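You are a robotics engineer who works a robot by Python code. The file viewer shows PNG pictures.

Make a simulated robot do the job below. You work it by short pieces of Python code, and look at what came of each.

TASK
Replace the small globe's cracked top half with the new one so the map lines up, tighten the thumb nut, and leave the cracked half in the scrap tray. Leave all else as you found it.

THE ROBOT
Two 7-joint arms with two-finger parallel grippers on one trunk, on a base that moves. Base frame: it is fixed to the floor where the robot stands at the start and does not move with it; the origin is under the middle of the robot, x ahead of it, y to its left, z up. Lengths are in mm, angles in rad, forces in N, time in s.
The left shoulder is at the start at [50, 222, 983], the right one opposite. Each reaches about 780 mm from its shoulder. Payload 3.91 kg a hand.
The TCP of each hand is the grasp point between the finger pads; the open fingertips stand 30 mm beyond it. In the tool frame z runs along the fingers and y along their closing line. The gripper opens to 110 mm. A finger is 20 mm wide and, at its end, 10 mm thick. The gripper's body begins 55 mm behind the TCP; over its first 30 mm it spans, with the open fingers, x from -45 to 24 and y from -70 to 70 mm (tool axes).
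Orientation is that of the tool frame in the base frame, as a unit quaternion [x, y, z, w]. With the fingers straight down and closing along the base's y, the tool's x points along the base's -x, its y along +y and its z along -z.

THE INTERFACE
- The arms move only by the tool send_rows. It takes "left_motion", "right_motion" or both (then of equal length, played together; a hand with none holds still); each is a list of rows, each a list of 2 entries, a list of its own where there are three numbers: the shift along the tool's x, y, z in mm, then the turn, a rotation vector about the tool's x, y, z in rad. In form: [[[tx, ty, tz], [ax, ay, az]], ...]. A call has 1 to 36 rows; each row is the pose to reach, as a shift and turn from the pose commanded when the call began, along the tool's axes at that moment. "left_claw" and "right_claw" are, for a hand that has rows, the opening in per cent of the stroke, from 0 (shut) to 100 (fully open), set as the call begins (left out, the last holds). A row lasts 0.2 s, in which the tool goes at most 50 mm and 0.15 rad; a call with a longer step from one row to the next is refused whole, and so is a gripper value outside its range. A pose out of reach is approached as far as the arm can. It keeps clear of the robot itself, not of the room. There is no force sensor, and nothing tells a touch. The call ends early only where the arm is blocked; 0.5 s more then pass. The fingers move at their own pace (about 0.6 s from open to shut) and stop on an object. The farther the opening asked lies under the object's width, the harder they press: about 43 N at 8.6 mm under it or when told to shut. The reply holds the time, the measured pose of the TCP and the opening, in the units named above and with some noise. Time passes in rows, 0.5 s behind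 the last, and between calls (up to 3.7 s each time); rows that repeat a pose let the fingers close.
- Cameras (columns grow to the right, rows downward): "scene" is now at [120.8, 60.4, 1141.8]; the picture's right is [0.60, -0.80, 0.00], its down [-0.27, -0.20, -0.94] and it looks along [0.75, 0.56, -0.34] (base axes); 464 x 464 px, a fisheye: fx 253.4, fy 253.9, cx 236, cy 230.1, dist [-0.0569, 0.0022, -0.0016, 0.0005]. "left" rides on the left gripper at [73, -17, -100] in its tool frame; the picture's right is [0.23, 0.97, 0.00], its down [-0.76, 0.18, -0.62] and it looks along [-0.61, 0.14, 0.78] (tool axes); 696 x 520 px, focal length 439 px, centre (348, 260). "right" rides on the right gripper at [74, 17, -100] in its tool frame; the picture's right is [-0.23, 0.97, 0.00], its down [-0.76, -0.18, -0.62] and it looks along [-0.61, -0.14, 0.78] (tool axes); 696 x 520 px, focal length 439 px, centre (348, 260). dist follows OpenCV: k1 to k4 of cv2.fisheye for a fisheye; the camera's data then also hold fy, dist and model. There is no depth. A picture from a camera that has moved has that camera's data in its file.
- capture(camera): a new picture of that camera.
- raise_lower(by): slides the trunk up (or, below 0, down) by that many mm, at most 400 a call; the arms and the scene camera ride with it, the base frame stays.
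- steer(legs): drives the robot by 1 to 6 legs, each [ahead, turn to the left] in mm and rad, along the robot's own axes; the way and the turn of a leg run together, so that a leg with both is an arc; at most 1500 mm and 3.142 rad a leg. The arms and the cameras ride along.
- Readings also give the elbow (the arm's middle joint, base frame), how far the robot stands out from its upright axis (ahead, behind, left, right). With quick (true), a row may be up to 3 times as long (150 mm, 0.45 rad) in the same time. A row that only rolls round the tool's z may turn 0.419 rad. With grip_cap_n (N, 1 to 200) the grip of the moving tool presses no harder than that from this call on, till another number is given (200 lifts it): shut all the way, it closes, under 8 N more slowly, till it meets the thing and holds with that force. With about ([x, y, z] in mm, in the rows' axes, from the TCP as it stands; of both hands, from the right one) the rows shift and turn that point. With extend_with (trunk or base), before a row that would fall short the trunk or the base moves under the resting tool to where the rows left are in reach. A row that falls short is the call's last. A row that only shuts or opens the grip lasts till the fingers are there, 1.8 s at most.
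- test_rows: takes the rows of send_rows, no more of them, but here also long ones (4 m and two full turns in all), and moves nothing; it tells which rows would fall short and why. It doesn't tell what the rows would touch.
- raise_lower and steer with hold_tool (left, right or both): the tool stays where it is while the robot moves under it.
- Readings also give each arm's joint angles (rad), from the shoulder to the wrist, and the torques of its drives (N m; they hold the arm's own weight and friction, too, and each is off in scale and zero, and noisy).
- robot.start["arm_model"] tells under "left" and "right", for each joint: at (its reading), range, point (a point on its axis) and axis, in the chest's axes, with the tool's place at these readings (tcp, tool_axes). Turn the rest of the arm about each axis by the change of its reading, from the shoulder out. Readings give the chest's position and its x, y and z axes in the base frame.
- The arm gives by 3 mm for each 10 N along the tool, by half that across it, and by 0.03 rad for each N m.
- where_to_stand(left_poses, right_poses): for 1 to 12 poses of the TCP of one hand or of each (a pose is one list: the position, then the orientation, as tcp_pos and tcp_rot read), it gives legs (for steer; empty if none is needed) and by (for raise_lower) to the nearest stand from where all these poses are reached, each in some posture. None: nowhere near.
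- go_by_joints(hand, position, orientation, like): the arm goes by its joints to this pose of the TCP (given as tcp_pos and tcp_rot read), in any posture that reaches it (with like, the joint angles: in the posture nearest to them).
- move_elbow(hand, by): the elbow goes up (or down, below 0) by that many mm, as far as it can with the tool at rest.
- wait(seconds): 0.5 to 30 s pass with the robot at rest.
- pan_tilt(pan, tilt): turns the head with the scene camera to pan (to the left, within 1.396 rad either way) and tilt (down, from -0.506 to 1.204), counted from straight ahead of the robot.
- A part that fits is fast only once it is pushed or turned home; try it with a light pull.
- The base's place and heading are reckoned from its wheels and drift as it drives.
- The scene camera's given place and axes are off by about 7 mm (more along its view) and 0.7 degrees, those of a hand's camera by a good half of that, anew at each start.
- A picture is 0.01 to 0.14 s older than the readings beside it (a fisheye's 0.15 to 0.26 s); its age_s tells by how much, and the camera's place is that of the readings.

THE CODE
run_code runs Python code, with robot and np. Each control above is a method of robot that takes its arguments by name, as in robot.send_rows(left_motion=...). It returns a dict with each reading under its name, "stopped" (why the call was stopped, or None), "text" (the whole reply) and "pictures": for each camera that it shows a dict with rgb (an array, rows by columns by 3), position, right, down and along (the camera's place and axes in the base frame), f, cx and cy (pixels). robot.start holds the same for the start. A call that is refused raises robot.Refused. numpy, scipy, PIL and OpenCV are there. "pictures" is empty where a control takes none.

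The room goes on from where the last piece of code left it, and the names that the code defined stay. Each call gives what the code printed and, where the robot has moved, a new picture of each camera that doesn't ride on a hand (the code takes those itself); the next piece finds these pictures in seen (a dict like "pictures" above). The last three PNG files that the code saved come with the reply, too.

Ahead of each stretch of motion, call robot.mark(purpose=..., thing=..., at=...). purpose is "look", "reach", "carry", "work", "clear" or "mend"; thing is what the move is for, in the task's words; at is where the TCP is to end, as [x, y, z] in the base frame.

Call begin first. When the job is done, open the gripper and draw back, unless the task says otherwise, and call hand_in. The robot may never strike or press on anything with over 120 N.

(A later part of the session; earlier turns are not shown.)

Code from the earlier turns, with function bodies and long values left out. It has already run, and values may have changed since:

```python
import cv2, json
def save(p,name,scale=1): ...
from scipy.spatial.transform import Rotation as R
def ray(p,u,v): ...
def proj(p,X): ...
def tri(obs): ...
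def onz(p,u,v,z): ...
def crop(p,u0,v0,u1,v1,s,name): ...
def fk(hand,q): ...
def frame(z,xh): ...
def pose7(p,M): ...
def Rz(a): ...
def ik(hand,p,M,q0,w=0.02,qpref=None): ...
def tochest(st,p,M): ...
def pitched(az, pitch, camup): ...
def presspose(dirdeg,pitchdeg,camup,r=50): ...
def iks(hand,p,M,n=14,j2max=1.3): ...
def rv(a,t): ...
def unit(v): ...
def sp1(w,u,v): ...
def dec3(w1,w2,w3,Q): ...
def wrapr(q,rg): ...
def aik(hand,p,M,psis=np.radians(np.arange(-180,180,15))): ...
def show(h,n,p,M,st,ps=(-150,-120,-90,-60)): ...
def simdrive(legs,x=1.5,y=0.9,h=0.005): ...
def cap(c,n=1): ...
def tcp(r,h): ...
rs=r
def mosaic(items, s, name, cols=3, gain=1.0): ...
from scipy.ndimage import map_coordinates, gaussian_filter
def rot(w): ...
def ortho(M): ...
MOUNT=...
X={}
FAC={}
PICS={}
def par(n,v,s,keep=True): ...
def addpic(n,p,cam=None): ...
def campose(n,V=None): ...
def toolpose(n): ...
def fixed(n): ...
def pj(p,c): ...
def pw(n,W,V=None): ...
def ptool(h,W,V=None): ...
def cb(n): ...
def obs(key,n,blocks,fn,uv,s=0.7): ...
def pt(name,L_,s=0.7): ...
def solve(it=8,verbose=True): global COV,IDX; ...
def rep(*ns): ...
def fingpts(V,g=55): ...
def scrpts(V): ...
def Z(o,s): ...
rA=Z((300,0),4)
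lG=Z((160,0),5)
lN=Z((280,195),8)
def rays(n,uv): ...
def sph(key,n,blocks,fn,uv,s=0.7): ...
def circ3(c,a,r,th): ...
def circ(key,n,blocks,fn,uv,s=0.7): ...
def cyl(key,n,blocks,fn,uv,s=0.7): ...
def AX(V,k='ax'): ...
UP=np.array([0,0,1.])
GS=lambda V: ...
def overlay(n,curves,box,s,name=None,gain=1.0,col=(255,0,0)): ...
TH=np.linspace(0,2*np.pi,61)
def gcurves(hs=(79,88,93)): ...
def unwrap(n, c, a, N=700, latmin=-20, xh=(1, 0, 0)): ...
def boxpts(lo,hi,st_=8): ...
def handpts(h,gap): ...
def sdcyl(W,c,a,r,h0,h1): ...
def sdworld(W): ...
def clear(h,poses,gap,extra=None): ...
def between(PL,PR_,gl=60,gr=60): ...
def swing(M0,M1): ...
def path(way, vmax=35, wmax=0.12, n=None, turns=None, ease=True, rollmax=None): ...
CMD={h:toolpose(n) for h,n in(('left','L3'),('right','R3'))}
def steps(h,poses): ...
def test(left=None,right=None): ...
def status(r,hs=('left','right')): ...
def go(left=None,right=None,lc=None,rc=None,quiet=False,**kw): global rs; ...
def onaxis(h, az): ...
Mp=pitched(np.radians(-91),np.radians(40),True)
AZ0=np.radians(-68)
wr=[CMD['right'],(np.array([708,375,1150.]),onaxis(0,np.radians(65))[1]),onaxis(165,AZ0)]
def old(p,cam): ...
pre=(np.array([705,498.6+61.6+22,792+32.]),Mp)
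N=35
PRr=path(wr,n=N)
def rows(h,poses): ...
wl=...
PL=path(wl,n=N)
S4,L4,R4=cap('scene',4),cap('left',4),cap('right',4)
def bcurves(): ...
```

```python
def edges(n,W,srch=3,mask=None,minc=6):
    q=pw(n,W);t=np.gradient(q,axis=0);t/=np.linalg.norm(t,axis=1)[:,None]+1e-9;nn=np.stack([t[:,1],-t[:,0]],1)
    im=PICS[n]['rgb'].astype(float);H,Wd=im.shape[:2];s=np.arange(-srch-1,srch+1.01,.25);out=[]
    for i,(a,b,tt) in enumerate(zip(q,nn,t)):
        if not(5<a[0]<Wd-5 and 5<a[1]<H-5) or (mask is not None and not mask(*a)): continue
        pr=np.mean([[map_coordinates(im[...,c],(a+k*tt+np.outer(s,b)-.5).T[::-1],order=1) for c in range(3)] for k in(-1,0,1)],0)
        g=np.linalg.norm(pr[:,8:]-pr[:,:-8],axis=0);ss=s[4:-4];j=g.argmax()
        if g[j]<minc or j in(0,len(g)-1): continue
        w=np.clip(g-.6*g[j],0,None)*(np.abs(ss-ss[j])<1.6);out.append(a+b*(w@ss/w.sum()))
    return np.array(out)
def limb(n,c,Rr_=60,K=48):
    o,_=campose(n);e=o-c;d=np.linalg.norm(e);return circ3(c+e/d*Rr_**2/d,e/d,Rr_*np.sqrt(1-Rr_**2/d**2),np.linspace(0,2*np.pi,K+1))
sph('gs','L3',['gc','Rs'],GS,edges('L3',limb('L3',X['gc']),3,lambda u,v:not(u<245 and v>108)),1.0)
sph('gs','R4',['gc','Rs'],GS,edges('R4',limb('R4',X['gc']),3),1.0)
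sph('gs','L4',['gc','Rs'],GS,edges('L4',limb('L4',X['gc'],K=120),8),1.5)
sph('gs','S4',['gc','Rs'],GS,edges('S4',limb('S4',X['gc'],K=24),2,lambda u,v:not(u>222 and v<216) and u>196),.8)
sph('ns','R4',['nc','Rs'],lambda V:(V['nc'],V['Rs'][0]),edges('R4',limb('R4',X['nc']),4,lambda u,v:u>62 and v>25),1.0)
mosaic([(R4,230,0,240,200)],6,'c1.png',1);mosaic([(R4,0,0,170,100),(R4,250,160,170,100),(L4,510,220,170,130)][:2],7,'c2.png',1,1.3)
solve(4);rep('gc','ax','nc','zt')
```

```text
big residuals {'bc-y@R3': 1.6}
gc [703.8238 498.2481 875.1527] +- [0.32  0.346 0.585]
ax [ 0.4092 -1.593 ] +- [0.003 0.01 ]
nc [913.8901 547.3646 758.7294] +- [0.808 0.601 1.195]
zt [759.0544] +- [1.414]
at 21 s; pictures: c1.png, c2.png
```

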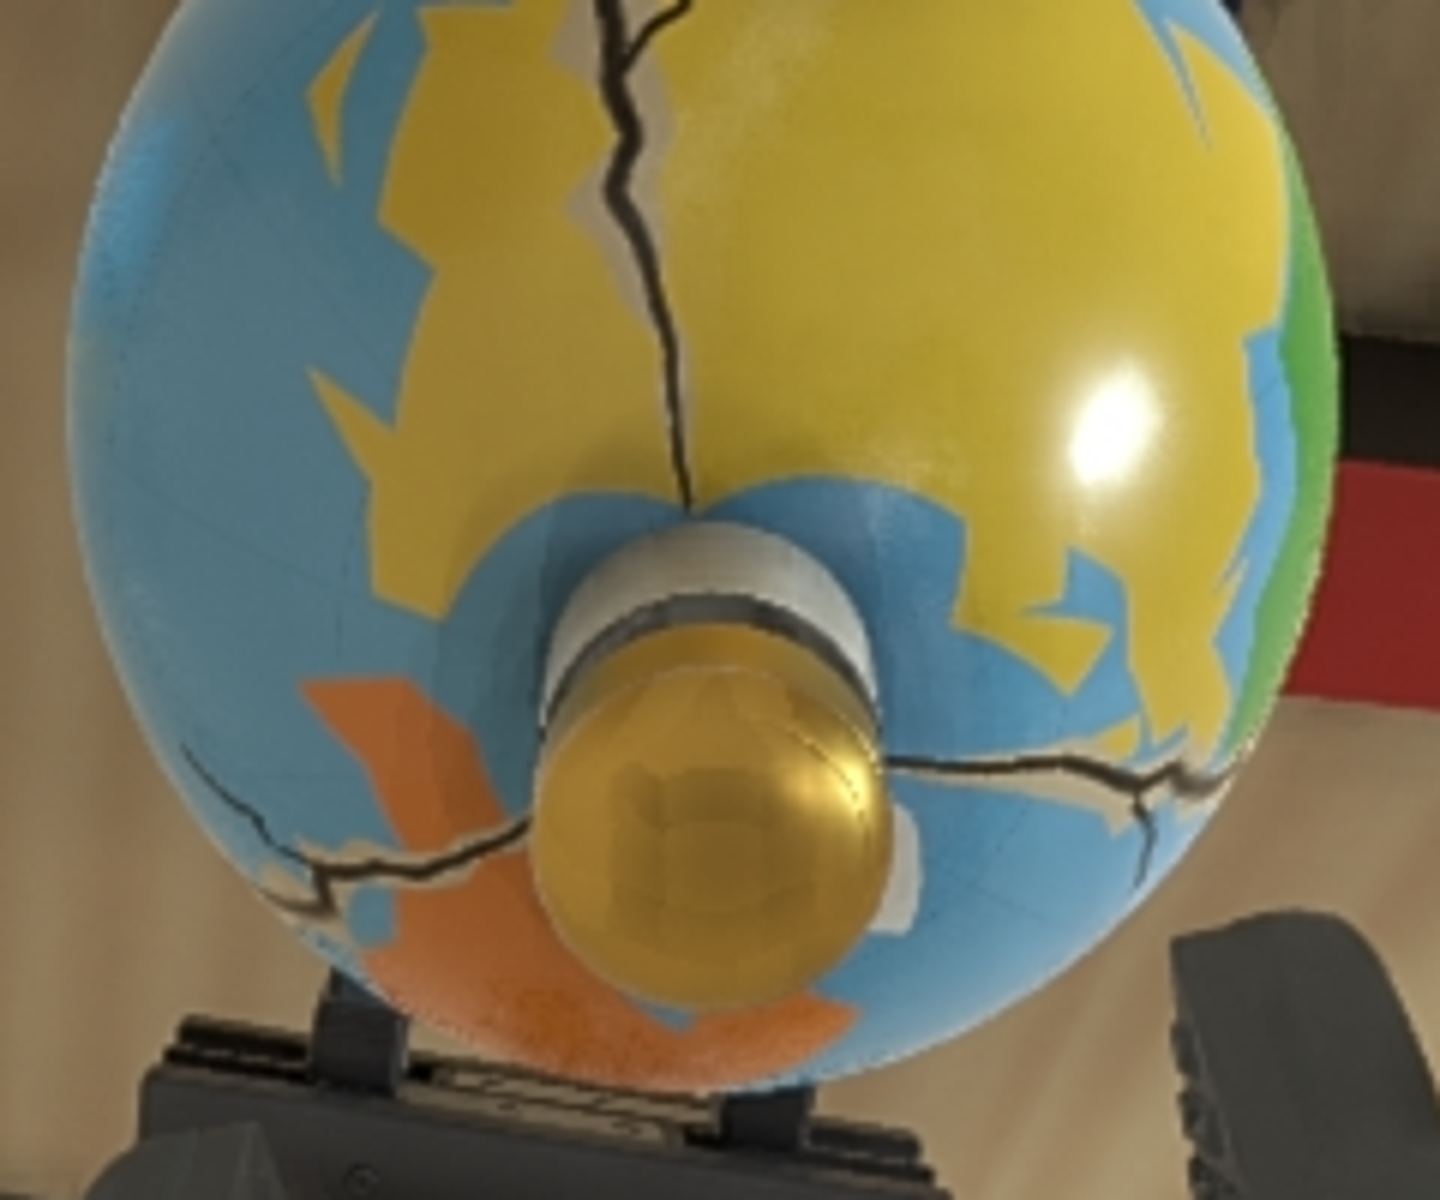

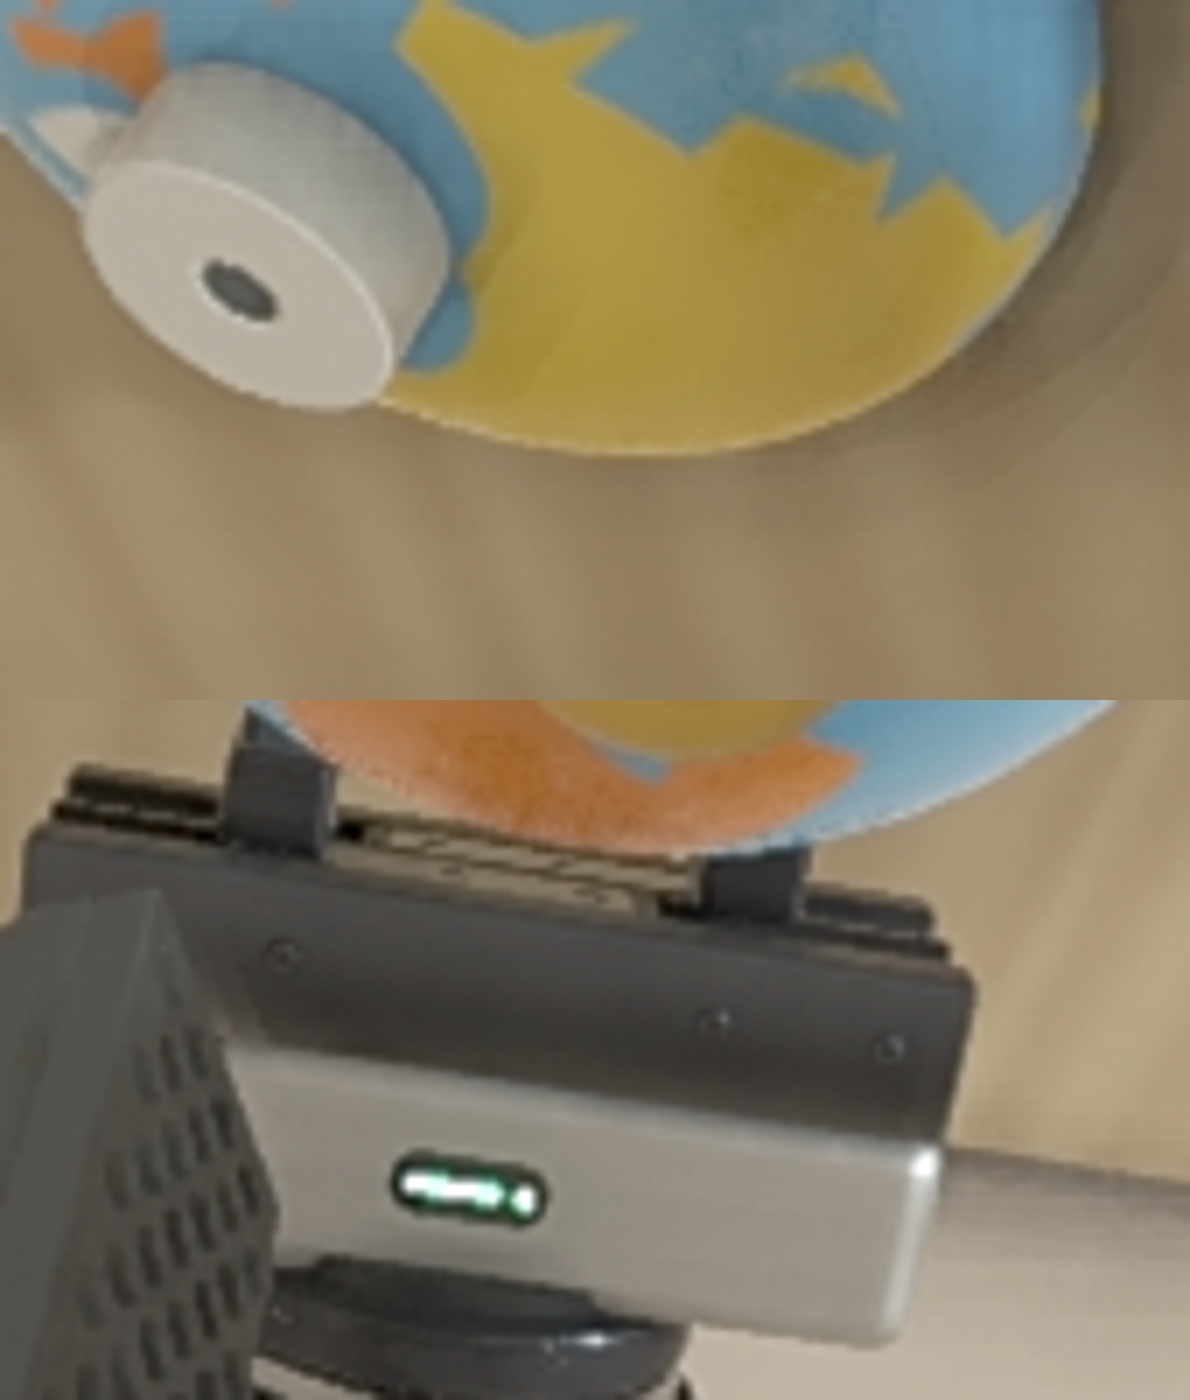

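```python
rG=Z((230,0),6);rN=Z((0,0),7);rH=Z((250,60),7)
par('yo',np.pi,1e-4);par('yn',np.pi-np.radians(126.6),.5)
def OLD(V): return V['gc'],frame(AX(V),[1,0,0])@rot([0,0,V['yo'][0]])
def NEW(V): return V['nc'],rot([0,0,V['yn'][0]])
def llv(ll): return np.array([np.cos(ll[0])*np.cos(ll[1]),np.cos(ll[0])*np.sin(ll[1]),np.sin(ll[0])])
def hit(n,uv,c,Rr_=60):
    o,d=ray(fixed(n),*uv);b=d@(c-o);t=b-np.sqrt(max(Rr_**2-((c-o)@(c-o)-b*b),0));return o+t*d
def feat(n,body,blocks,D,zf,s=.7):
    for k,q in D.items():
        uv=zf(*q);key='ll_'+k
        if key not in X:
            c,F=body(X);e=unit(F.T@(hit(n,uv,c)-c));par(key,[np.arcsin(e[2]),np.arctan2(e[1],e[0])],.5)
        obs(body.__name__+k,n,blocks+[key,'Rs'],lambda V,key=key:body(V)[0]+body(V)[1]@llv(V[key])*V['Rs'][0],uv,s)
OB=['gc','ax','yo'];NB=['nc','yn']
feat('R4',OLD,OB,dict(alW=(298,684),alN=(410,680),chS=(372,596),chN=(441,620),kam=(306,366),okh=(394,431),am1=(434,270),am2=(378,220),jaN=(339,190),jaM=(306,95),scN=(951,627),scW=(1070,696),scS=(1113,628),kola=(966,521),lab=(860,1015),crk=(1137,886)),rG)
feat('L3',OLD,OB,dict(alW=(557,930),alN=(494,866),chS=(452,875),chN=(375,866),scN=(362,430),scW=(437,298),scS=(402,254),kola=(302,415),lab=(781,478),grn=(655,451),crk=(770,138),hu1=(714,565),hu2=(710,640),hu3=(806,660),hu4=(742,724),hu5=(647,668),baf1=(650,582),baf2=(680,617),flo=(1066,594),gulf=(1028,733)),lG)
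feat('R4',NEW,NB,dict(chN=(393,44),kam=(636,22),okh=(571,80),am1=(693,155),am2=(745,117),jaM=(857,56)),rN)
feat('L3',NEW,NB,dict(alW=(333,660),alN=(408,716),chS=(418,668),chN=(452,704),kam=(461,540),okh=(488,599),am1=(561,545),am2=(548,492),jaM=(539,378),scN=(720,846),kola=(755,802)),lN)
feat('R3',NEW,NB,dict(alW=(980,456),chS=(1020,441),kam=(1030,387)),rA)
pt('hole',[('R4',*rN(240,291))],.5)
CT=lambda V:(V['gc']+AX(V)*V['col'][1],AX(V),V['col'][0])
circ('ctop','R4',['gc','ax','col'],CT,[rG(*q) for q in[(548,715),(590,640),(650,603),(712,593),(780,607),(840,650),(876,715)]],.7)
circ('cbot','R4',['gc','ax','col','Rs'],lambda V:(V['gc']+AX(V)*np.sqrt(V['Rs'][0]**2-V['col'][0]**2),AX(V),V['col'][0]),[rG(*q) for q in[(560,625),(620,548),(712,520),(800,548),(862,625)]],1.0)
X['nut'][2]=88
NT=lambda V:(V['gc']+AX(V)*V['nut'][2],AX(V),V['nut'][0])
circ('nbot','R4',['gc','ax','nut'],lambda V:(V['gc']+AX(V)*V['nut'][1],AX(V),V['nut'][0]),[rG(*q) for q in[(590,672),(650,633),(712,623),(780,637),(835,675)]],.7)
circ('ntop','R4',['gc','ax','nut'],NT,[rG(*q) for q in[(531,840),(560,745),(630,683),(712,666),(893,835),(850,950),(712,1010),(580,955)]],.7)
for i,q in zip((1,2,3),[(283,956),(714,1021),(888,1048)]):
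    def f(V,i=i):
        t,M=toolpose('L4');return t+M@scrpts(V)[i]
    print(pw('R4',f(X)),rH(*q));obs('lscr%d'%i,'R4',['scr'],f,rH(*q),1.0)
BT=lambda V:(np.r_[V['gc'][:2],V['zt'][0]+V['base'][1]],UP,V['base'][0])
par('base',[62,7],[3,1.5])
circ('base','L4',['gc','base','zt'],BT,[(u/2,v/2) for u,v in[(505,27),(447,180),(470,300),(530,378),(640,441),(740,464),(810,457),(945,368),(991,250)]],1.2)
pt('red1',[('L4',1133/2,467/2),('R4',962/2,238/2)]) if False else None
solve(8);rep('d_left','d_right','d_scene','gc','ax','Rs','nc','yn','col','nut','base','zt')
print({k[3:]:np.degrees(v).round(1).tolist() for k,v in X.items() if k.startswith('ll_')})
p,M=toolpose('R4');print('nut in right tool',M.T@(X['gc']+85*AX(X)-p),M.T@AX(X))
```

```text
[[290.48 198.35]] (290.42857142857144, 196.57142857142858)
[[351.77 207.88]] (352.0, 205.85714285714286)
[[376.37 211.7 ]] (376.8571428571429, 209.71428571428572)
big residuals {'bc-y@R3': 1.7, 'OLDchN@L3': 14.7}
d_left [-5.0779 -1.2665  3.2696 -0.0001 -0.0065  0.0098] +- [0.21  0.351 0.672 0.002 0.001 0.001]
d_right [-2.1474 -1.29   -0.342  -0.0017  0.0075 -0.006 ] +- [0.169 0.348 0.687 0.001 0.001 0.001]
d_scene [ 4.9372 -0.7703 -9.1477  0.0018  0.011   0.0062] +- [2.203 2.116 1.677 0.004 0.004 0.003]
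gc [703.9335 498.3729 875.4309] +- [0.259 0.32  0.5  ]
ax [ 0.408  -1.6056] +- [0.002 0.005]
Rs [59.9007] +- [0.111]
nc [913.9891 547.6259 759.2402] +- [0.637 0.525 0.906]
yn [0.8945] +- [0.007]
col [13.0141 74.0558] +- [0.093 0.292]
nut [12.8005 79.128  87.7689 89.    ] +- [ 0.103  0.413  0.481 10.   ]
base [62.093   6.2673] +- [0.284 1.009]
zt [759.364] +- [1.055]
{'alW': [55.5, -165.8], 'alN': [66.3, -169.6], 'chS': [63.0, 176.8], 'chN': [68.8, 176.8], 'kam': [51.4, 154.8], 'okh': [59.7, 152.9], 'am1': [53.9, 135.2], 'am2': [48.1, 137.9], 'jaN': [43.9, 140.0], 'jaM': [35.2, 138.4], 'scN': [70.7, 22.1], 'scW': [59.8, 3.5], 'scS': [56.2, 12.1], 'kola': [67.0, 40.4], 'lab': [51.8, -58.0], 'crk': [33.8, -26.0], 'grn': [60.1, -44.7], 'hu1': [60.0, -65.9], 'hu2': [61.9, -78.9], 'hu3': [53.4, -83.8], 'hu4': [59.1, -94.9], 'hu5': [67.9, -84.1], 'baf1': [65.9, -65.2], 'baf2': [64.2, -73.6], 'flo': [26.0, -81.6], 'gulf': [28.9, -96.7]}
nut in right tool [-0.59 -1.55 80.46] [-0.01  0.01 -1.  ]
at 21 s; pictures: none, as the robot has not moved
```

```python
FAC.pop('OLDchN@L3');solve(2)
def tp(n):
    # tool pose of a picture, with the fitted reading error
    p=PICS[n];m,Cm=MOUNT[p['cam']];d=X['n_'+n];M=p['C']@rot(d[3:])@Cm.T;return p['position']+p['C']@d[:3]-M@m,M
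for h,n in(('left','L4'),('right','R4')):
    a=tp(n);b=tcp(rs,h);CMD[h]=((a[0]+b[0])/2,ortho(a[1]+b[1]))
gc=X['gc'].copy();zb=X['zt'][0]+X['base'][1]
contact=np.array([gc[0]+1.3,gc[1]+61.6,zb+27.0])
press=(contact+[0,-1.1,-3.3],Mp)
PL=path([CMD['left'],(contact+[0,1,8],Mp)],n=5)+[(contact+[0,0,3.5],Mp),(contact,Mp),press]
PRr=path([CMD['right'],onaxis(107.5,AZ0)],n=8)
print(clear('left',PL,37),clear('right',PRr,50))
robot.mark(purpose="reach",thing="thumb nut and the globe's foot",at=[float(x) for x in PRr[-1][0]])
r=go(PL,PRr)
def shots(tag,cams=('scene','left','right'),n=4):
    for c in cams: addpic(c[0].upper()+tag,cap(c,n))
    for c in cams:
        if c!='scene':
            p,M=toolpose(c[0].upper()+tag);print(c,'cam-derived err world',p-CMD[c][0],'tool',M.T@(p-CMD[c][0]),(R.from_matrix(CMD[c][1].T@M).as_rotvec()*1000).round(1))
shots('5')
overlay('L5',bcurves(),(0,0,696,400),2,'l.png',1.5);overlay('R5',gcurves((79,88)),(200,40,500,300),4,'r.png')
```

```text
big residuals {'bc-y@R3': 1.7}
{'f.globe': 25, 'f.table': 3, 'b.globe': 16, 'b.table': 31, 'b.wall': 46} {'f.globe': 21, 'f.nut': 12}
t 23.9 chest [317.2, 232.7, 1131.4]
left [706.1 560.  798.5] err tool [ 6.3  -0.85 -6.77] world [0.87 1.12 9.18] mrad [-0. 24.  1.] gap 37.1 
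   q [ 1.25  1.23 -1.9   1.38  2.64 -1.08  1.11] tq [ 1.74 -0.18 -0.88 -0.47 -1.68  2.35 -0.18] elbow [ 478.  730. 1084.]
right [702.2 457.2 974.5] err tool [-1.48 -0.33  0.19] world [-0.25  1.45  0.42] mrad [-3.  3. -5.] gap 49.9 
   q [ 2.05 -0.34 -2.08  1.25 -0.73  0.77  2.41] tq [11.88  3.62  3.18 -4.24  0.1  -0.43 -0.01] elbow [ 616.  127. 1250.]
left cam-derived err world [ 1.25  2.78 10.86] tool [ 6.74 -1.21 -8.97] [-0.9 24.4  2. ]
right cam-derived err world [-0.3  -0.48  0.32] tool [ 0.18  0.39 -0.49] [-3.3  1.1 -3.6]
at 24 s; pictures: scene, l.png, r.png
```

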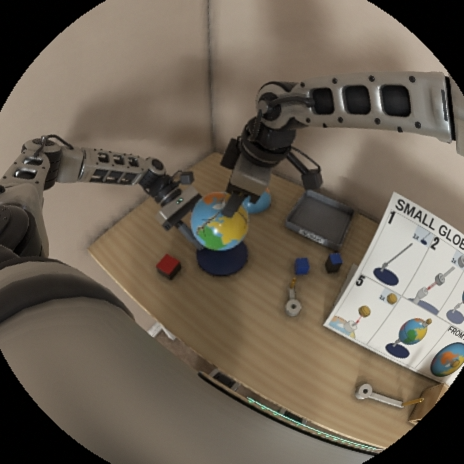

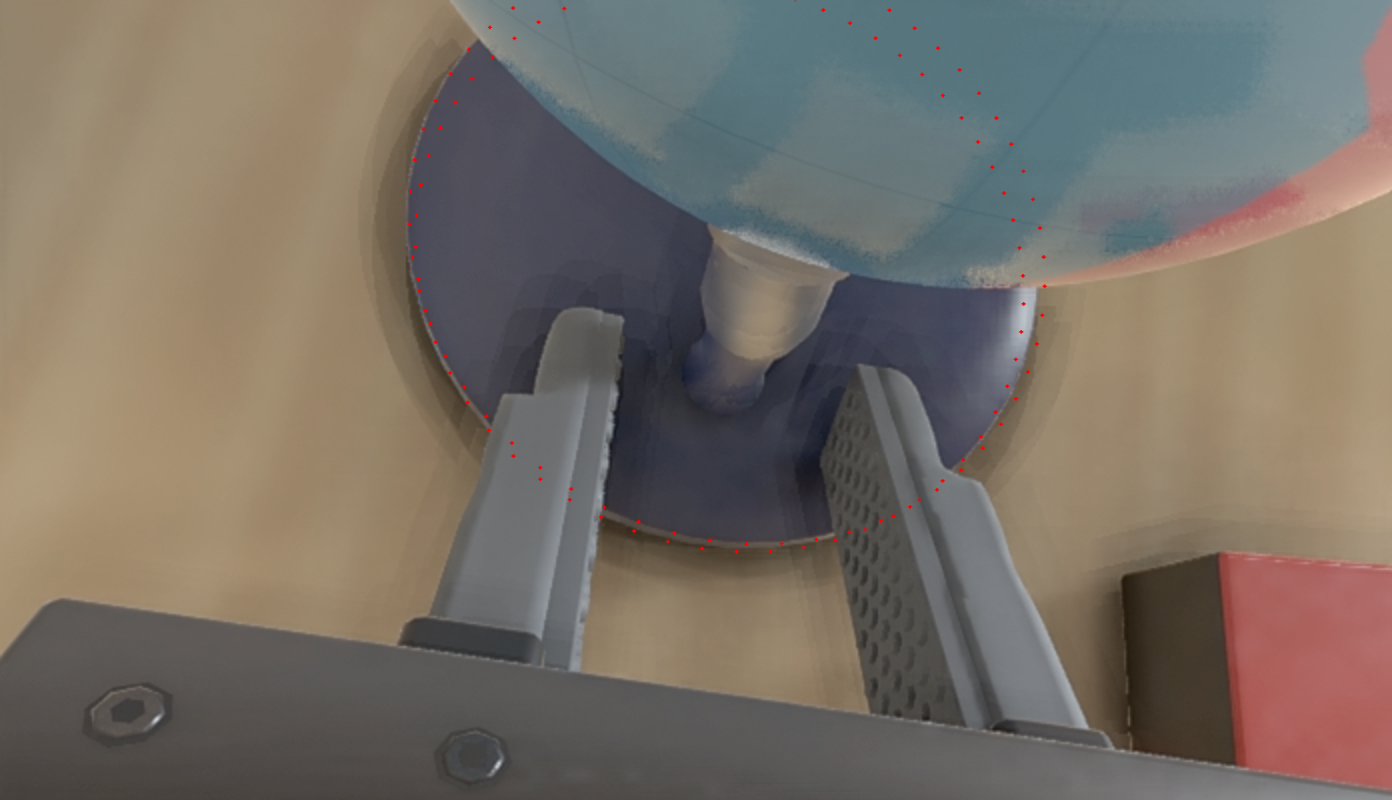

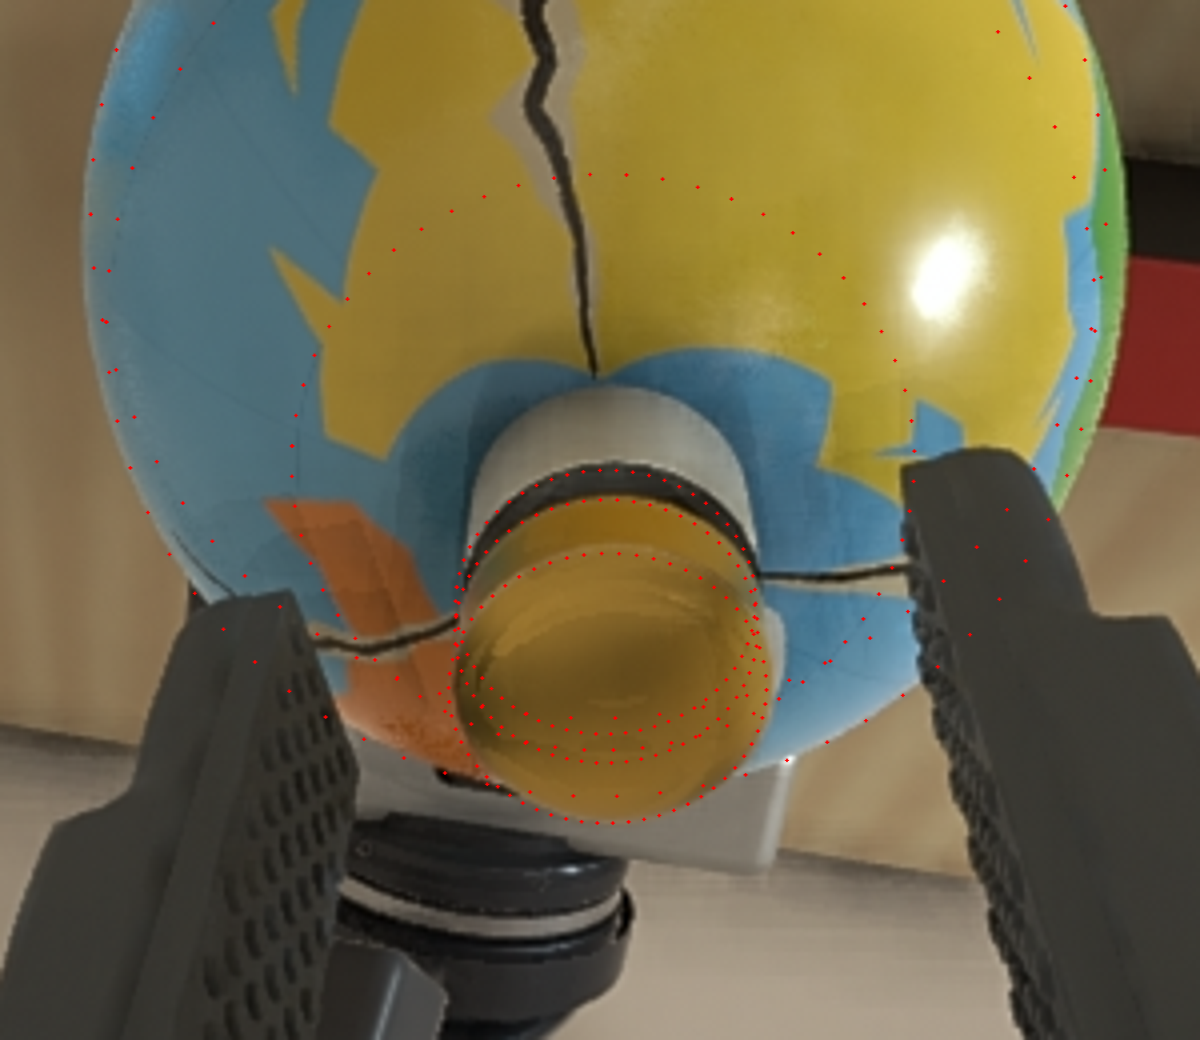

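```python
def autofeat(n,ref,body,blocks,keys,s=.7,half=5.0):
    # match map corners in picture n against a reference view of the same corner
    out={}
    for k in keys:
        rn,rb=ref[k];ll=X['ll_'+k];e=llv(ll);T=frame(e,[0,0,1]);g=np.arange(-16,17)*half/16
        def patch(nm,b,ext):
            gg=np.arange(-16-ext,17+ext)*half/16;gx,gy=np.meshgrid(gg,gg);E=e*60+gx[...,None]*T[:,0]+gy[...,None]*T[:,1];E=E/np.linalg.norm(E,axis=-1,keepdims=True)
            c,F=b(X);W=c+X['Rs'][0]*E.reshape(-1,3)@F.T;q=(pw(nm,W)-.5).astype(np.float32);sh=gx.shape
            a=cv2.remap(PICS[nm]['rgb'],q[:,0].reshape(sh),q[:,1].reshape(sh),cv2.INTER_CUBIC).astype(np.float32)
            return (a[...,0]-a[...,2])/(a.sum(-1)+10),W.reshape(*sh,3)
        c,F=body(X);Wc=c+60*F@e;o,_=campose(n);uv=pw(n,Wc)[0];H,Wd=PICS[n]['rgb'].shape[:2]
        if unit(o-Wc)@(F@e)<.35 or not(12<uv[0]<Wd-12 and 12<uv[1]<H-12): continue
        a,_=patch(rn,rb,0);b,W=patch(n,body,14);m=cv2.matchTemplate(b,a,cv2.TM_CCOEFF_NORMED);j,i=np.unravel_index(m.argmax(),m.shape)
        if m.max()<.93 or not(0<i<28 and 0<j<28): continue
        di=.5*(m[j,i-1]-m[j,i+1])/(m[j,i-1]-2*m[j,i]+m[j,i+1]);dj=.5*(m[j-1,i]-m[j+1,i])/(m[j-1,i]-2*m[j,i]+m[j+1,i])
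        Wm=W[j+16,i+16]+di*(W[j+16,i+17]-W[j+16,i+16])+dj*(W[j+17,i+16]-W[j+16,i+16]);out[k]=tuple(pw(n,Wm)[0])
    feat(n,body,blocks,out,lambda u,v:(u,v),s);return list(out)
REF={k:('R4',OLD) for k in 'alW alN chS chN kam okh am1 am2 jaN jaM scN scW scS kola'.split()}
REF.update({k:('L3',OLD) for k in 'lab grn hu1 hu2 hu3 hu4 hu5 baf1 baf2 flo gulf'.split()})
for k in list(PICS): par('n_'+k,np.zeros(6),[.6]*3+[.0015]*3)
print(autofeat('R5',REF,OLD,OB,REF))
r5=Z((200,40),4)
circ('ctop','R5',['gc','ax','col'],CT,[r5(*q) for q in[(466,570),(505,505),(560,470),(615,461),(680,474),(730,510),(758,565)]],.8)
circ('nbot','R5',['gc','ax','nut'],lambda V:(V['gc']+AX(V)*V['nut'][1],AX(V),V['nut'][0]),[r5(*q) for q in[(500,545),(555,505),(615,495),(680,508),(730,547)]],.8)
circ('ntop','R5',['gc','ax','nut'],NT,[r5(*q) for q in[(454,680),(490,595),(550,555),(615,544),(690,560),(772,685)]],.8)
FAC.pop('base@L4');par('zt',760,1.);par('base',[62,10],[2,1.])
solve(4);rep('gc','ax','nut','col','n_R5')
p,M=tp('R5');print('nut in right tool',M.T@(X['gc']+83*AX(X)-p),M.T@AX(X),'tool-CMD',p-CMD['right'][0])
```

```text
['alW', 'alN', 'chS', 'chN', 'kam', 'okh', 'am1', 'am2', 'jaN', 'jaM', 'scN', 'kola']
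big residuals {'bc-y@R3': 1.6}
gc [703.864  498.3067 875.3464] +- [0.292 0.388 0.525]
ax [ 0.4082 -1.6067] +- [0.002 0.005]
nut [12.8048 79.3824 87.668  89.    ] +- [ 0.084  0.346  0.364 10.   ]
col [13.0119 73.9572] +- [0.086 0.278]
n_R5 [-0.3267  0.386   0.188  -0.0004 -0.0003 -0.0001] +- [0.339 0.375 0.468 0.001 0.001 0.001]
nut in right tool [ 0.22  0.12 25.14] [ 0.  0. -1.] tool-CMD [-0.02 -0.07  0.64]
at 24 s; pictures: none, as the robot has not moved
```

```python
def roll(h,ang,step=.33,dz=0):
    n=max(1,int(np.ceil(abs(ang)/step)));p,M=CMD[h]
    return [(p+M[:,2]*dz*(i+1)/n,M@rot([0,0,ang*(i+1)/n])) for i in range(n)]
robot.mark(purpose="work",thing="thumb nut",at=[float(x) for x in CMD['right'][0]])
r=go(right=[CMD['right']],rc=0)
r=go(right=roll('right',-0.8,.14));status(r,['left'])
shots('6')
overlay('L6',bcurves(),(0,0,696,400),2,'l.png',1.5);overlay('R6',gcurves((79.4,87.7)),(200,40,500,300),4,'r.png')
```

```text
t 24.5 chest [317.3, 233.0, 1131.4]
right [701.8 457.1 974.2] err tool [-1.44  0.13  0.42] world [-0.65  1.35  0.12] mrad [1. 1. 0.] gap 24.6 
   q [ 2.06 -0.34 -2.09  1.25 -0.73  0.76  2.43] tq [12.7   4.83  2.91 -4.03  0.05 -0.23 -0.03] elbow [ 618.  126. 1252.]
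t 26.1 chest [317.2, 232.6, 1131.4]
right [701.7 456.9 974.3] err tool [-1.13 -0.77  0.24] world [-0.75  1.15  0.22] mrad [-2. -2. -3.] gap 24.6 
   q [ 1.97 -0.29 -1.98  1.25 -0.92  0.84  1.71] tq [13.63  3.73  4.79 -4.92 -0.2  -1.08 -0.01] elbow [ 630.  118. 1232.]
left [706.2 559.8 798.5] err tool [ 6.43 -0.95 -6.62] world [0.97 0.92 9.18] mrad [ 1. 21.  0.] gap 37.1 
   q [ 1.25  1.23 -1.9   1.39  2.64 -1.08  1.12] tq [ 1.8  -0.08 -0.34 -0.54 -1.59  2.21 -0.18] elbow [ 478.  730. 1084.]
left cam-derived err world [ 1.34  2.65 10.84] tool [ 6.8  -1.3  -8.86] [-0.3 23.7  1. ]
right cam-derived err world [-0.12 -0.98 -1.28] tool [0.41 1.35 0.79] [-2.8  0.  -3.4]
at 26 s; pictures: scene, l.png, r.png
```

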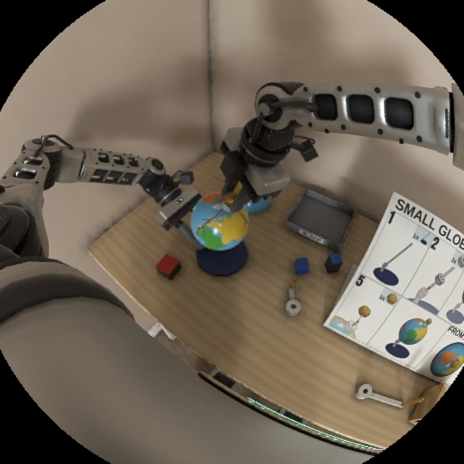

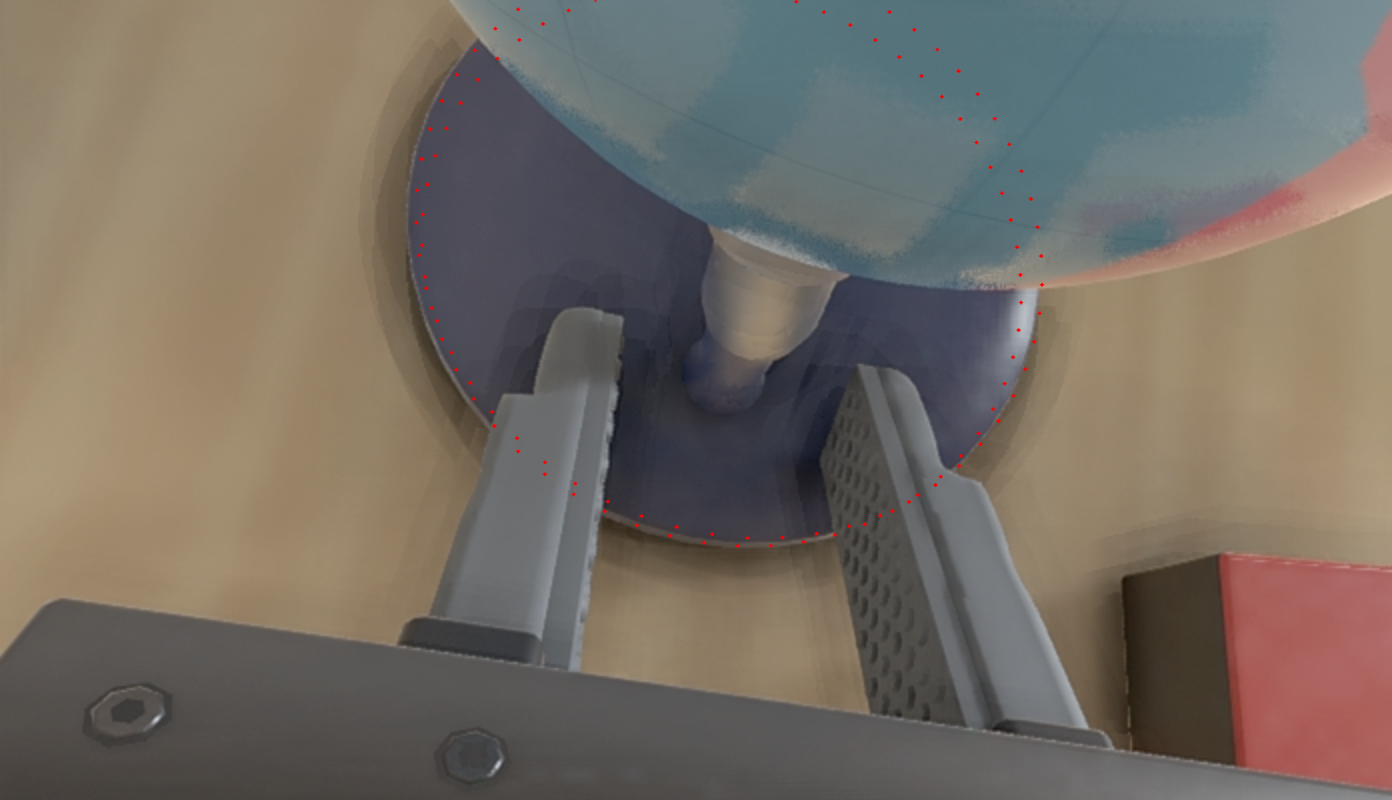

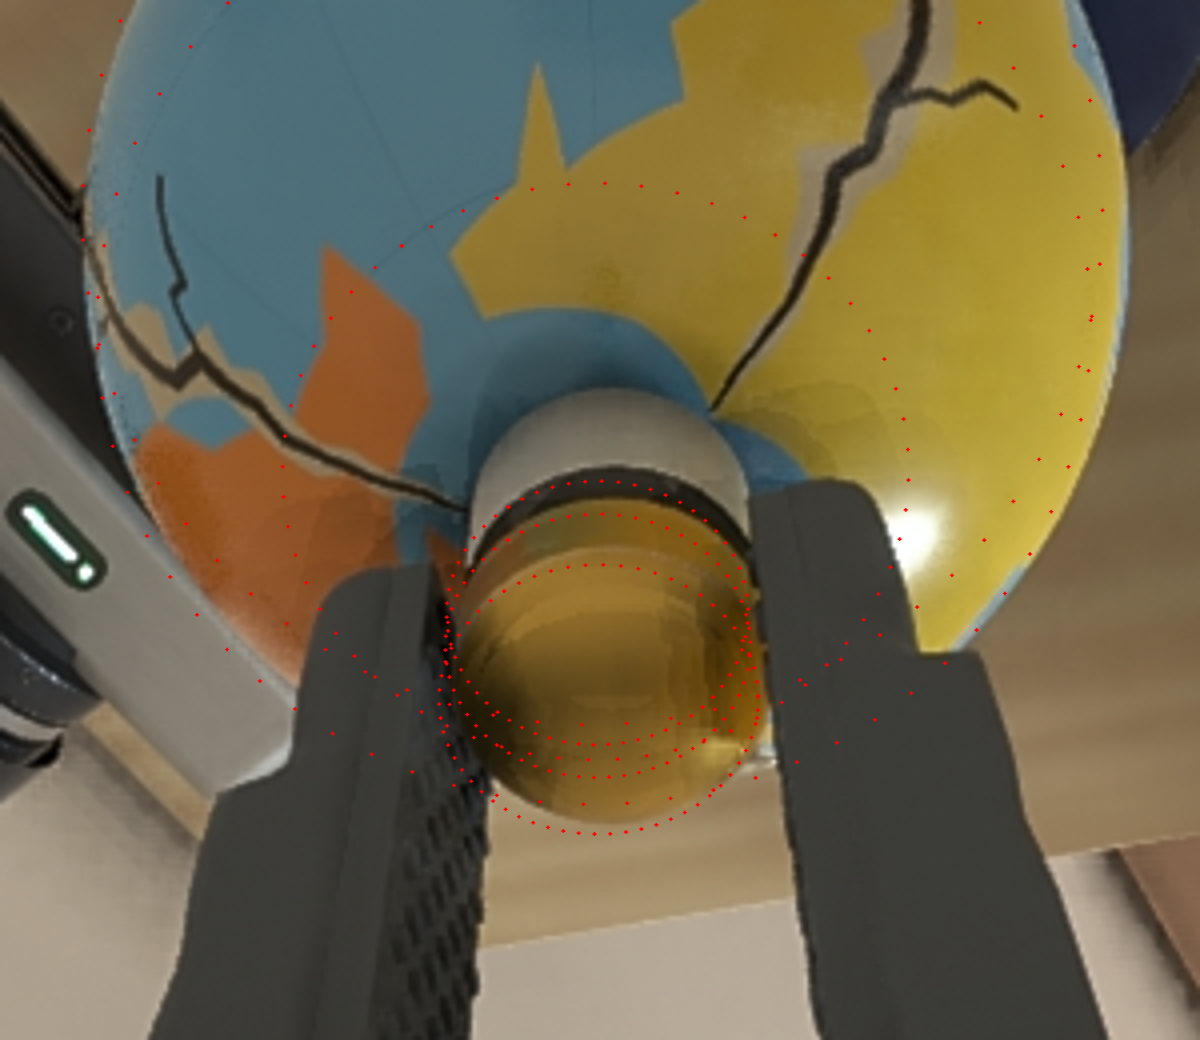

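```python
rr=roll('right',-4.6,.33)
test(right=rr)
```

```text
every row is in reach
at 26 s; pictures: scene
```

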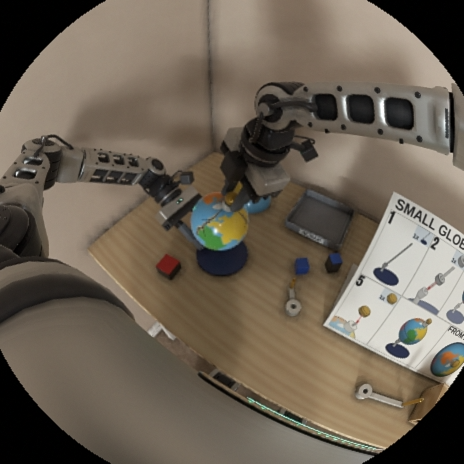

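```python
r=go(right=rr);status(r,['left'])
shots('7')
overlay('L7',[],(0,0,696,400),2,'l.png',1.5);overlay('R7',gcurves((79.4,87.7)),(200,40,500,300),4,'r.png')
```

```text
t 29.3 chest [317.3, 232.6, 1131.4]
right [703.5 455.9 974.6] err tool [-0.81 -0.76 -0.4 ] world [1.05 0.15 0.52] mrad [ 1. -1. -3.] gap 24.6 
   q [ 1.66 -0.22 -1.61  1.25 -1.45  1.13 -2.75] tq [13.32 -0.23  4.97 -0.52  0.28 -0.63  0.  ] elbow [ 655.   97. 1155.]
left [706.3 559.7 798.5] err tool [ 6.49 -1.06 -6.54] world [1.07 0.82 9.18] mrad [-1. 24.  3.] gap 37.3 
   q [ 1.25  1.23 -1.9   1.39  2.64 -1.08  1.11] tq [ 1.64 -0.45 -0.62 -0.98 -1.69  2.13 -0.18] elbow [ 477.  731. 1086.]
left cam-derived err world [ 1.52  2.48 10.85] tool [ 6.91 -1.49 -8.73] [-0.4 24.3  2.2]
right cam-derived err world [ 0.85 -0.96 -0.23] tool [ 0.46 -1.21 -0.16] [ 0.7 -1.  -3.7]
at 29 s; pictures: scene, l.png, r.png
```

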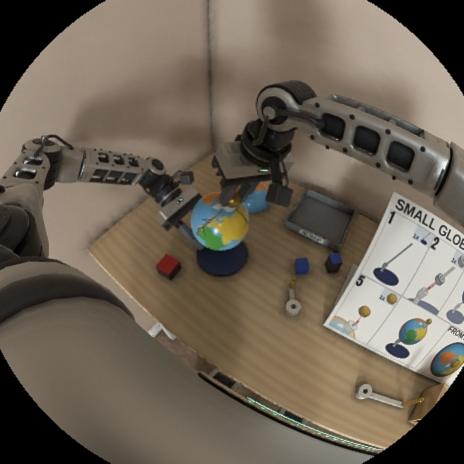

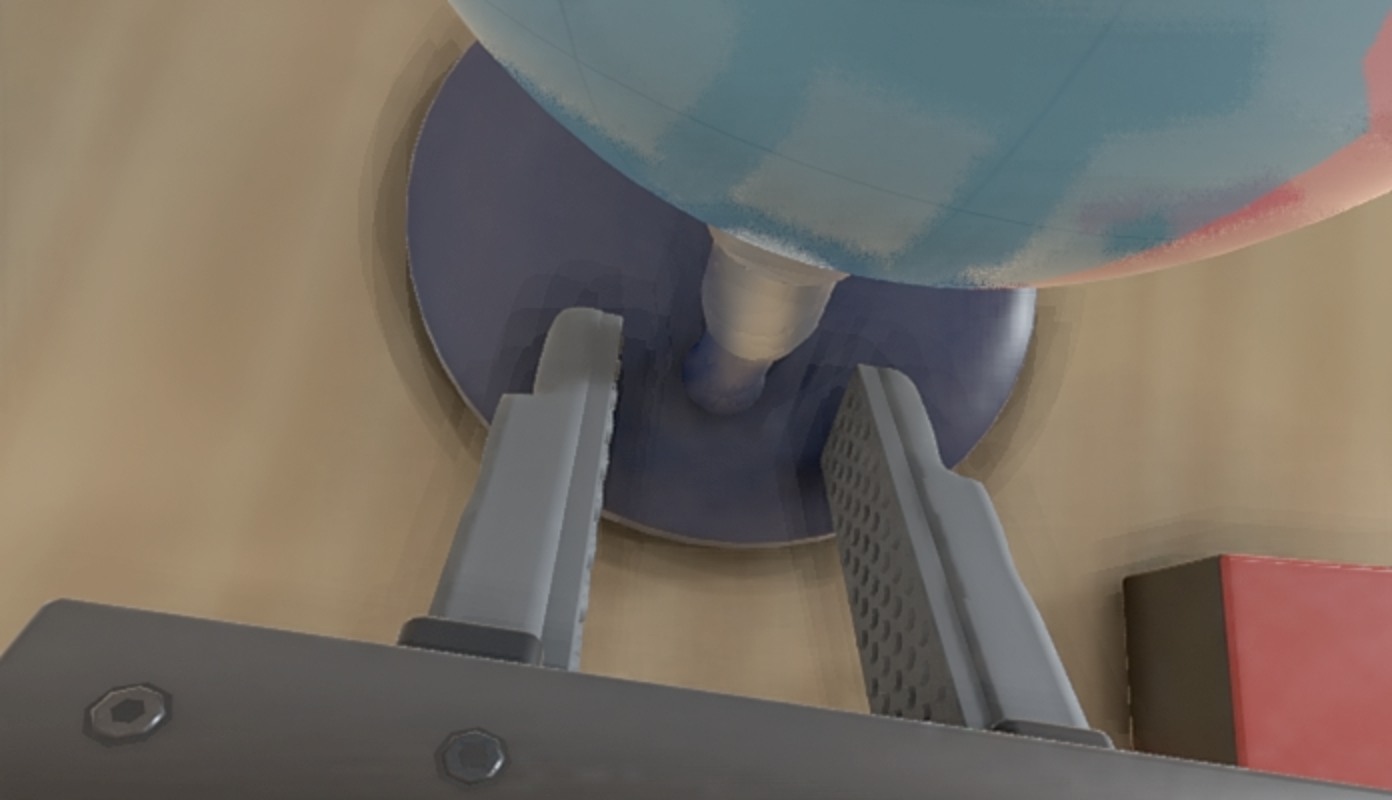

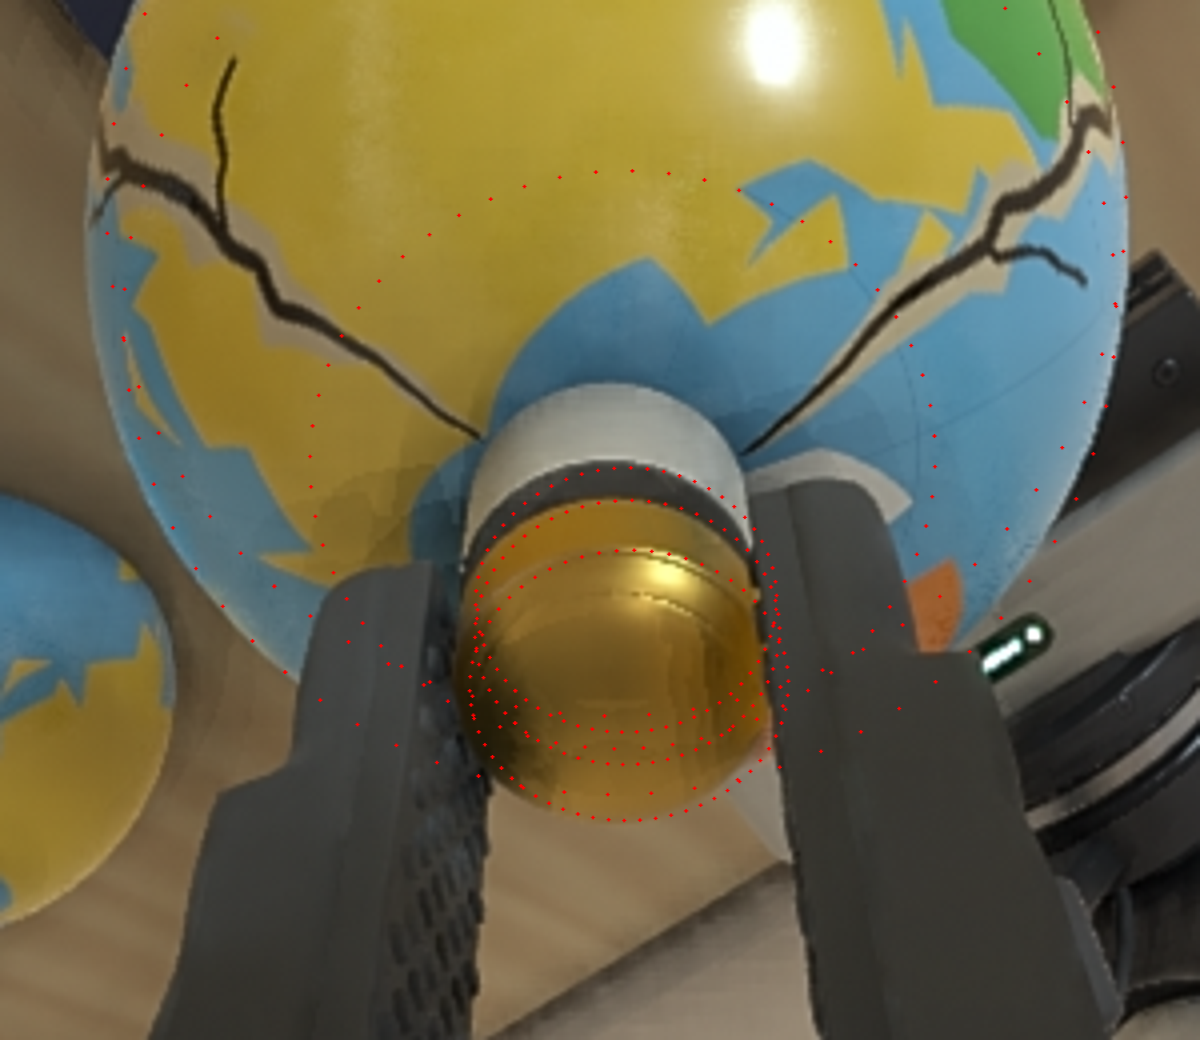

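```python
def gapmeas(n,plot=False):
    # profile down the near side of collar and nut, in tool coordinates
    zz=np.arange(10,56,.05);im=PICS[n]['rgb'].astype(float);a0=np.arctan2(16.6,73.4);pr=0
    for da in np.linspace(-.25,.25,9):
        W=np.stack([np.full_like(zz,12.9*np.cos(a0+da)),np.full_like(zz,12.9*np.sin(a0+da)),zz],1);q=ptool('right',W)-.5
        pr=pr+np.array([map_coordinates(im[...,c],q.T[::-1],order=1) for c in range(3)])/9
    yel=(pr[0]-pr[2])/(pr.sum(0)+1);lum=pr[2]
    gy=np.gradient(gaussian_filter(yel,6));gl=np.gradient(gaussian_filter(lum,6))
    m=(zz>22)&(zz<38);znb=zz[m][gy[m].argmin()];m=(zz>znb+2)&(zz<znb+16);zct=zz[m][gl[m].argmax()]
    return round(znb,2),round(zct,2),round(zct-znb,2)
for n in('R5','R6','R7'): print(n,gapmeas(n))
def slide(h,dz,n=1):
    p,M=CMD[h];return [(p+M[:,2]*dz*(i+1)/n,M) for i in range(n)]
r=go(right=slide('right',-3.0))
shots('8',('right',));print(gapmeas('R8'))
overlay('R8',[],(250,100,450,260),5,'r.png')
```

```text
R5 (np.float64(29.8), np.float64(34.85), np.float64(5.05))
R6 (np.float64(29.45), np.float64(34.2), np.float64(4.75))
R7 (np.float64(29.15), np.float64(35.35), np.float64(6.2))
t 29.6 chest [317.7, 233.1, 1131.3]
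right [703.5 455.9 974.6] err tool [-0.81 -0.76  2.6 ] world [ 1.09  1.34 -2.24] mrad [ 2.  2. -3.] gap 24.6 
   q [ 1.66 -0.22 -1.61  1.25 -1.45  1.14 -2.75] tq [15.68  1.39  6.83 -0.21  0.45 -0.28  0.03] elbow [ 655.   97. 1155.]
right cam-derived err world [ 0.8   0.19 -2.95] tool [ 0.51 -1.14  2.8 ] [ 0.9  0.3 -2.6]
(np.float64(29.15), np.float64(35.35), np.float64(6.2))
at 30 s; pictures: scene, r.png
```

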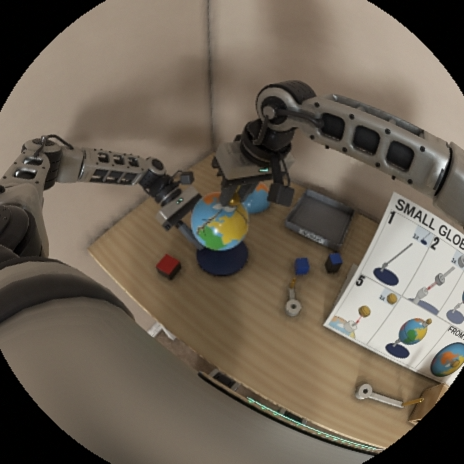

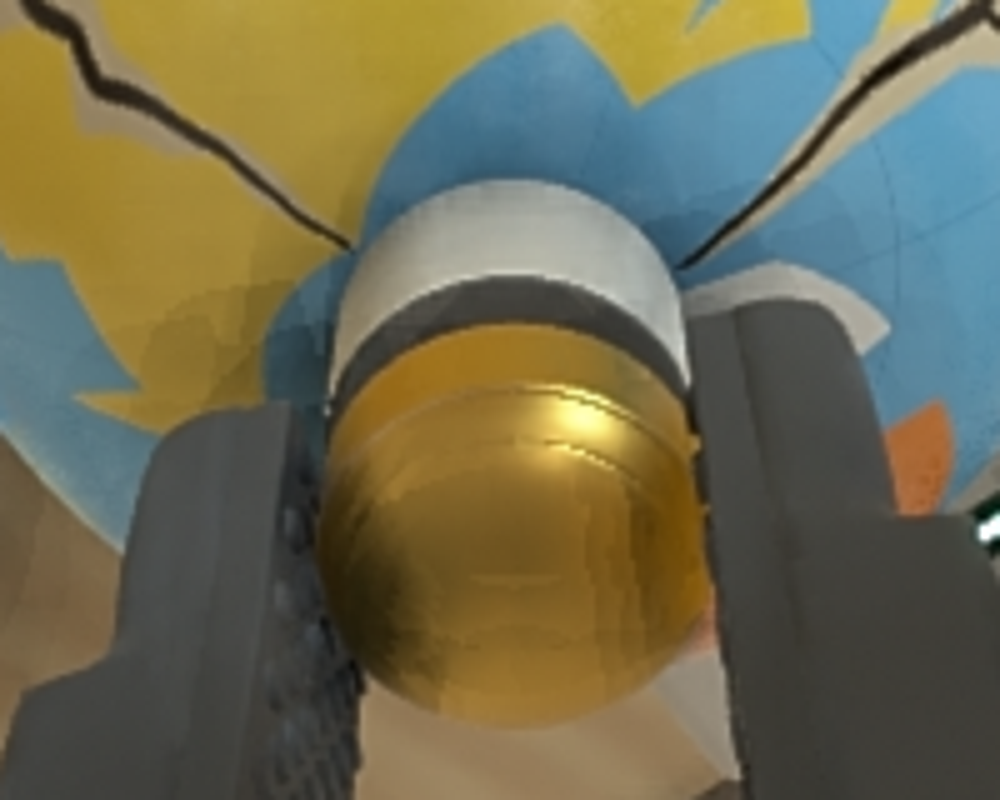

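```python
def rewind(ang,dz):
    go(right=slide('right',dz),rc=36,quiet=True)
    go(right=roll('right',ang,.40),quiet=True)
    go(right=[CMD['right']],rc=0,quiet=True)
rewind(5.4,2.3);status(rs,['right'])
shots('9',('right',));print(gapmeas('R9'))
pl=slide('right',-3.0);p,M=pl[0]
r=go(right=pl+[(p,M@rot([0,0,-5.4*(i+1)/15])) for i in range(15)])
shots('10',('right',));print(gapmeas('R10'))
overlay('R10',[],(250,100,450,260),5,'r.png')
```

```text
right [702.5 456.4 975. ] err tool [-0.87 -0.41  0.11] world [0.06 0.93 0.28] mrad [-1.  1.  5.] gap 24.4 
   q [ 2.04 -0.33 -2.06  1.25 -0.77  0.78  2.45] tq [12.42  3.78  3.86 -4.26  0.09 -0.65 -0.07] elbow [ 620.  122. 1245.]
right cam-derived err world [ 0.8   0.71 -0.31] tool [-0.2  -0.93  0.58] [0.3 0.6 5.5]
(np.float64(30.5), np.float64(36.85), np.float64(6.35))
t 37.9 chest [318.7, 232.4, 1135.7]
right [703.8 456.9 975.7] err tool [-2.14 -0.39  2.69] world [ 1.4   2.61 -1.78] mrad [ 3. -1.  4.] gap 24.4 
   q [ 1.66 -0.22 -1.62  1.25 -1.45  1.13 -2.74] tq [15.82  0.55  6.68 -0.53  0.16 -0.65 -0.08] elbow [ 655.   93. 1158.]
right cam-derived err world [ 1.91  1.47 -1.1 ] tool [-1.71 -1.22  1.62] [2.5 0.4 2.1]
(np.float64(30.7), np.float64(37.65), np.float64(6.95))
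at 38 s; pictures: scene, r.png
```

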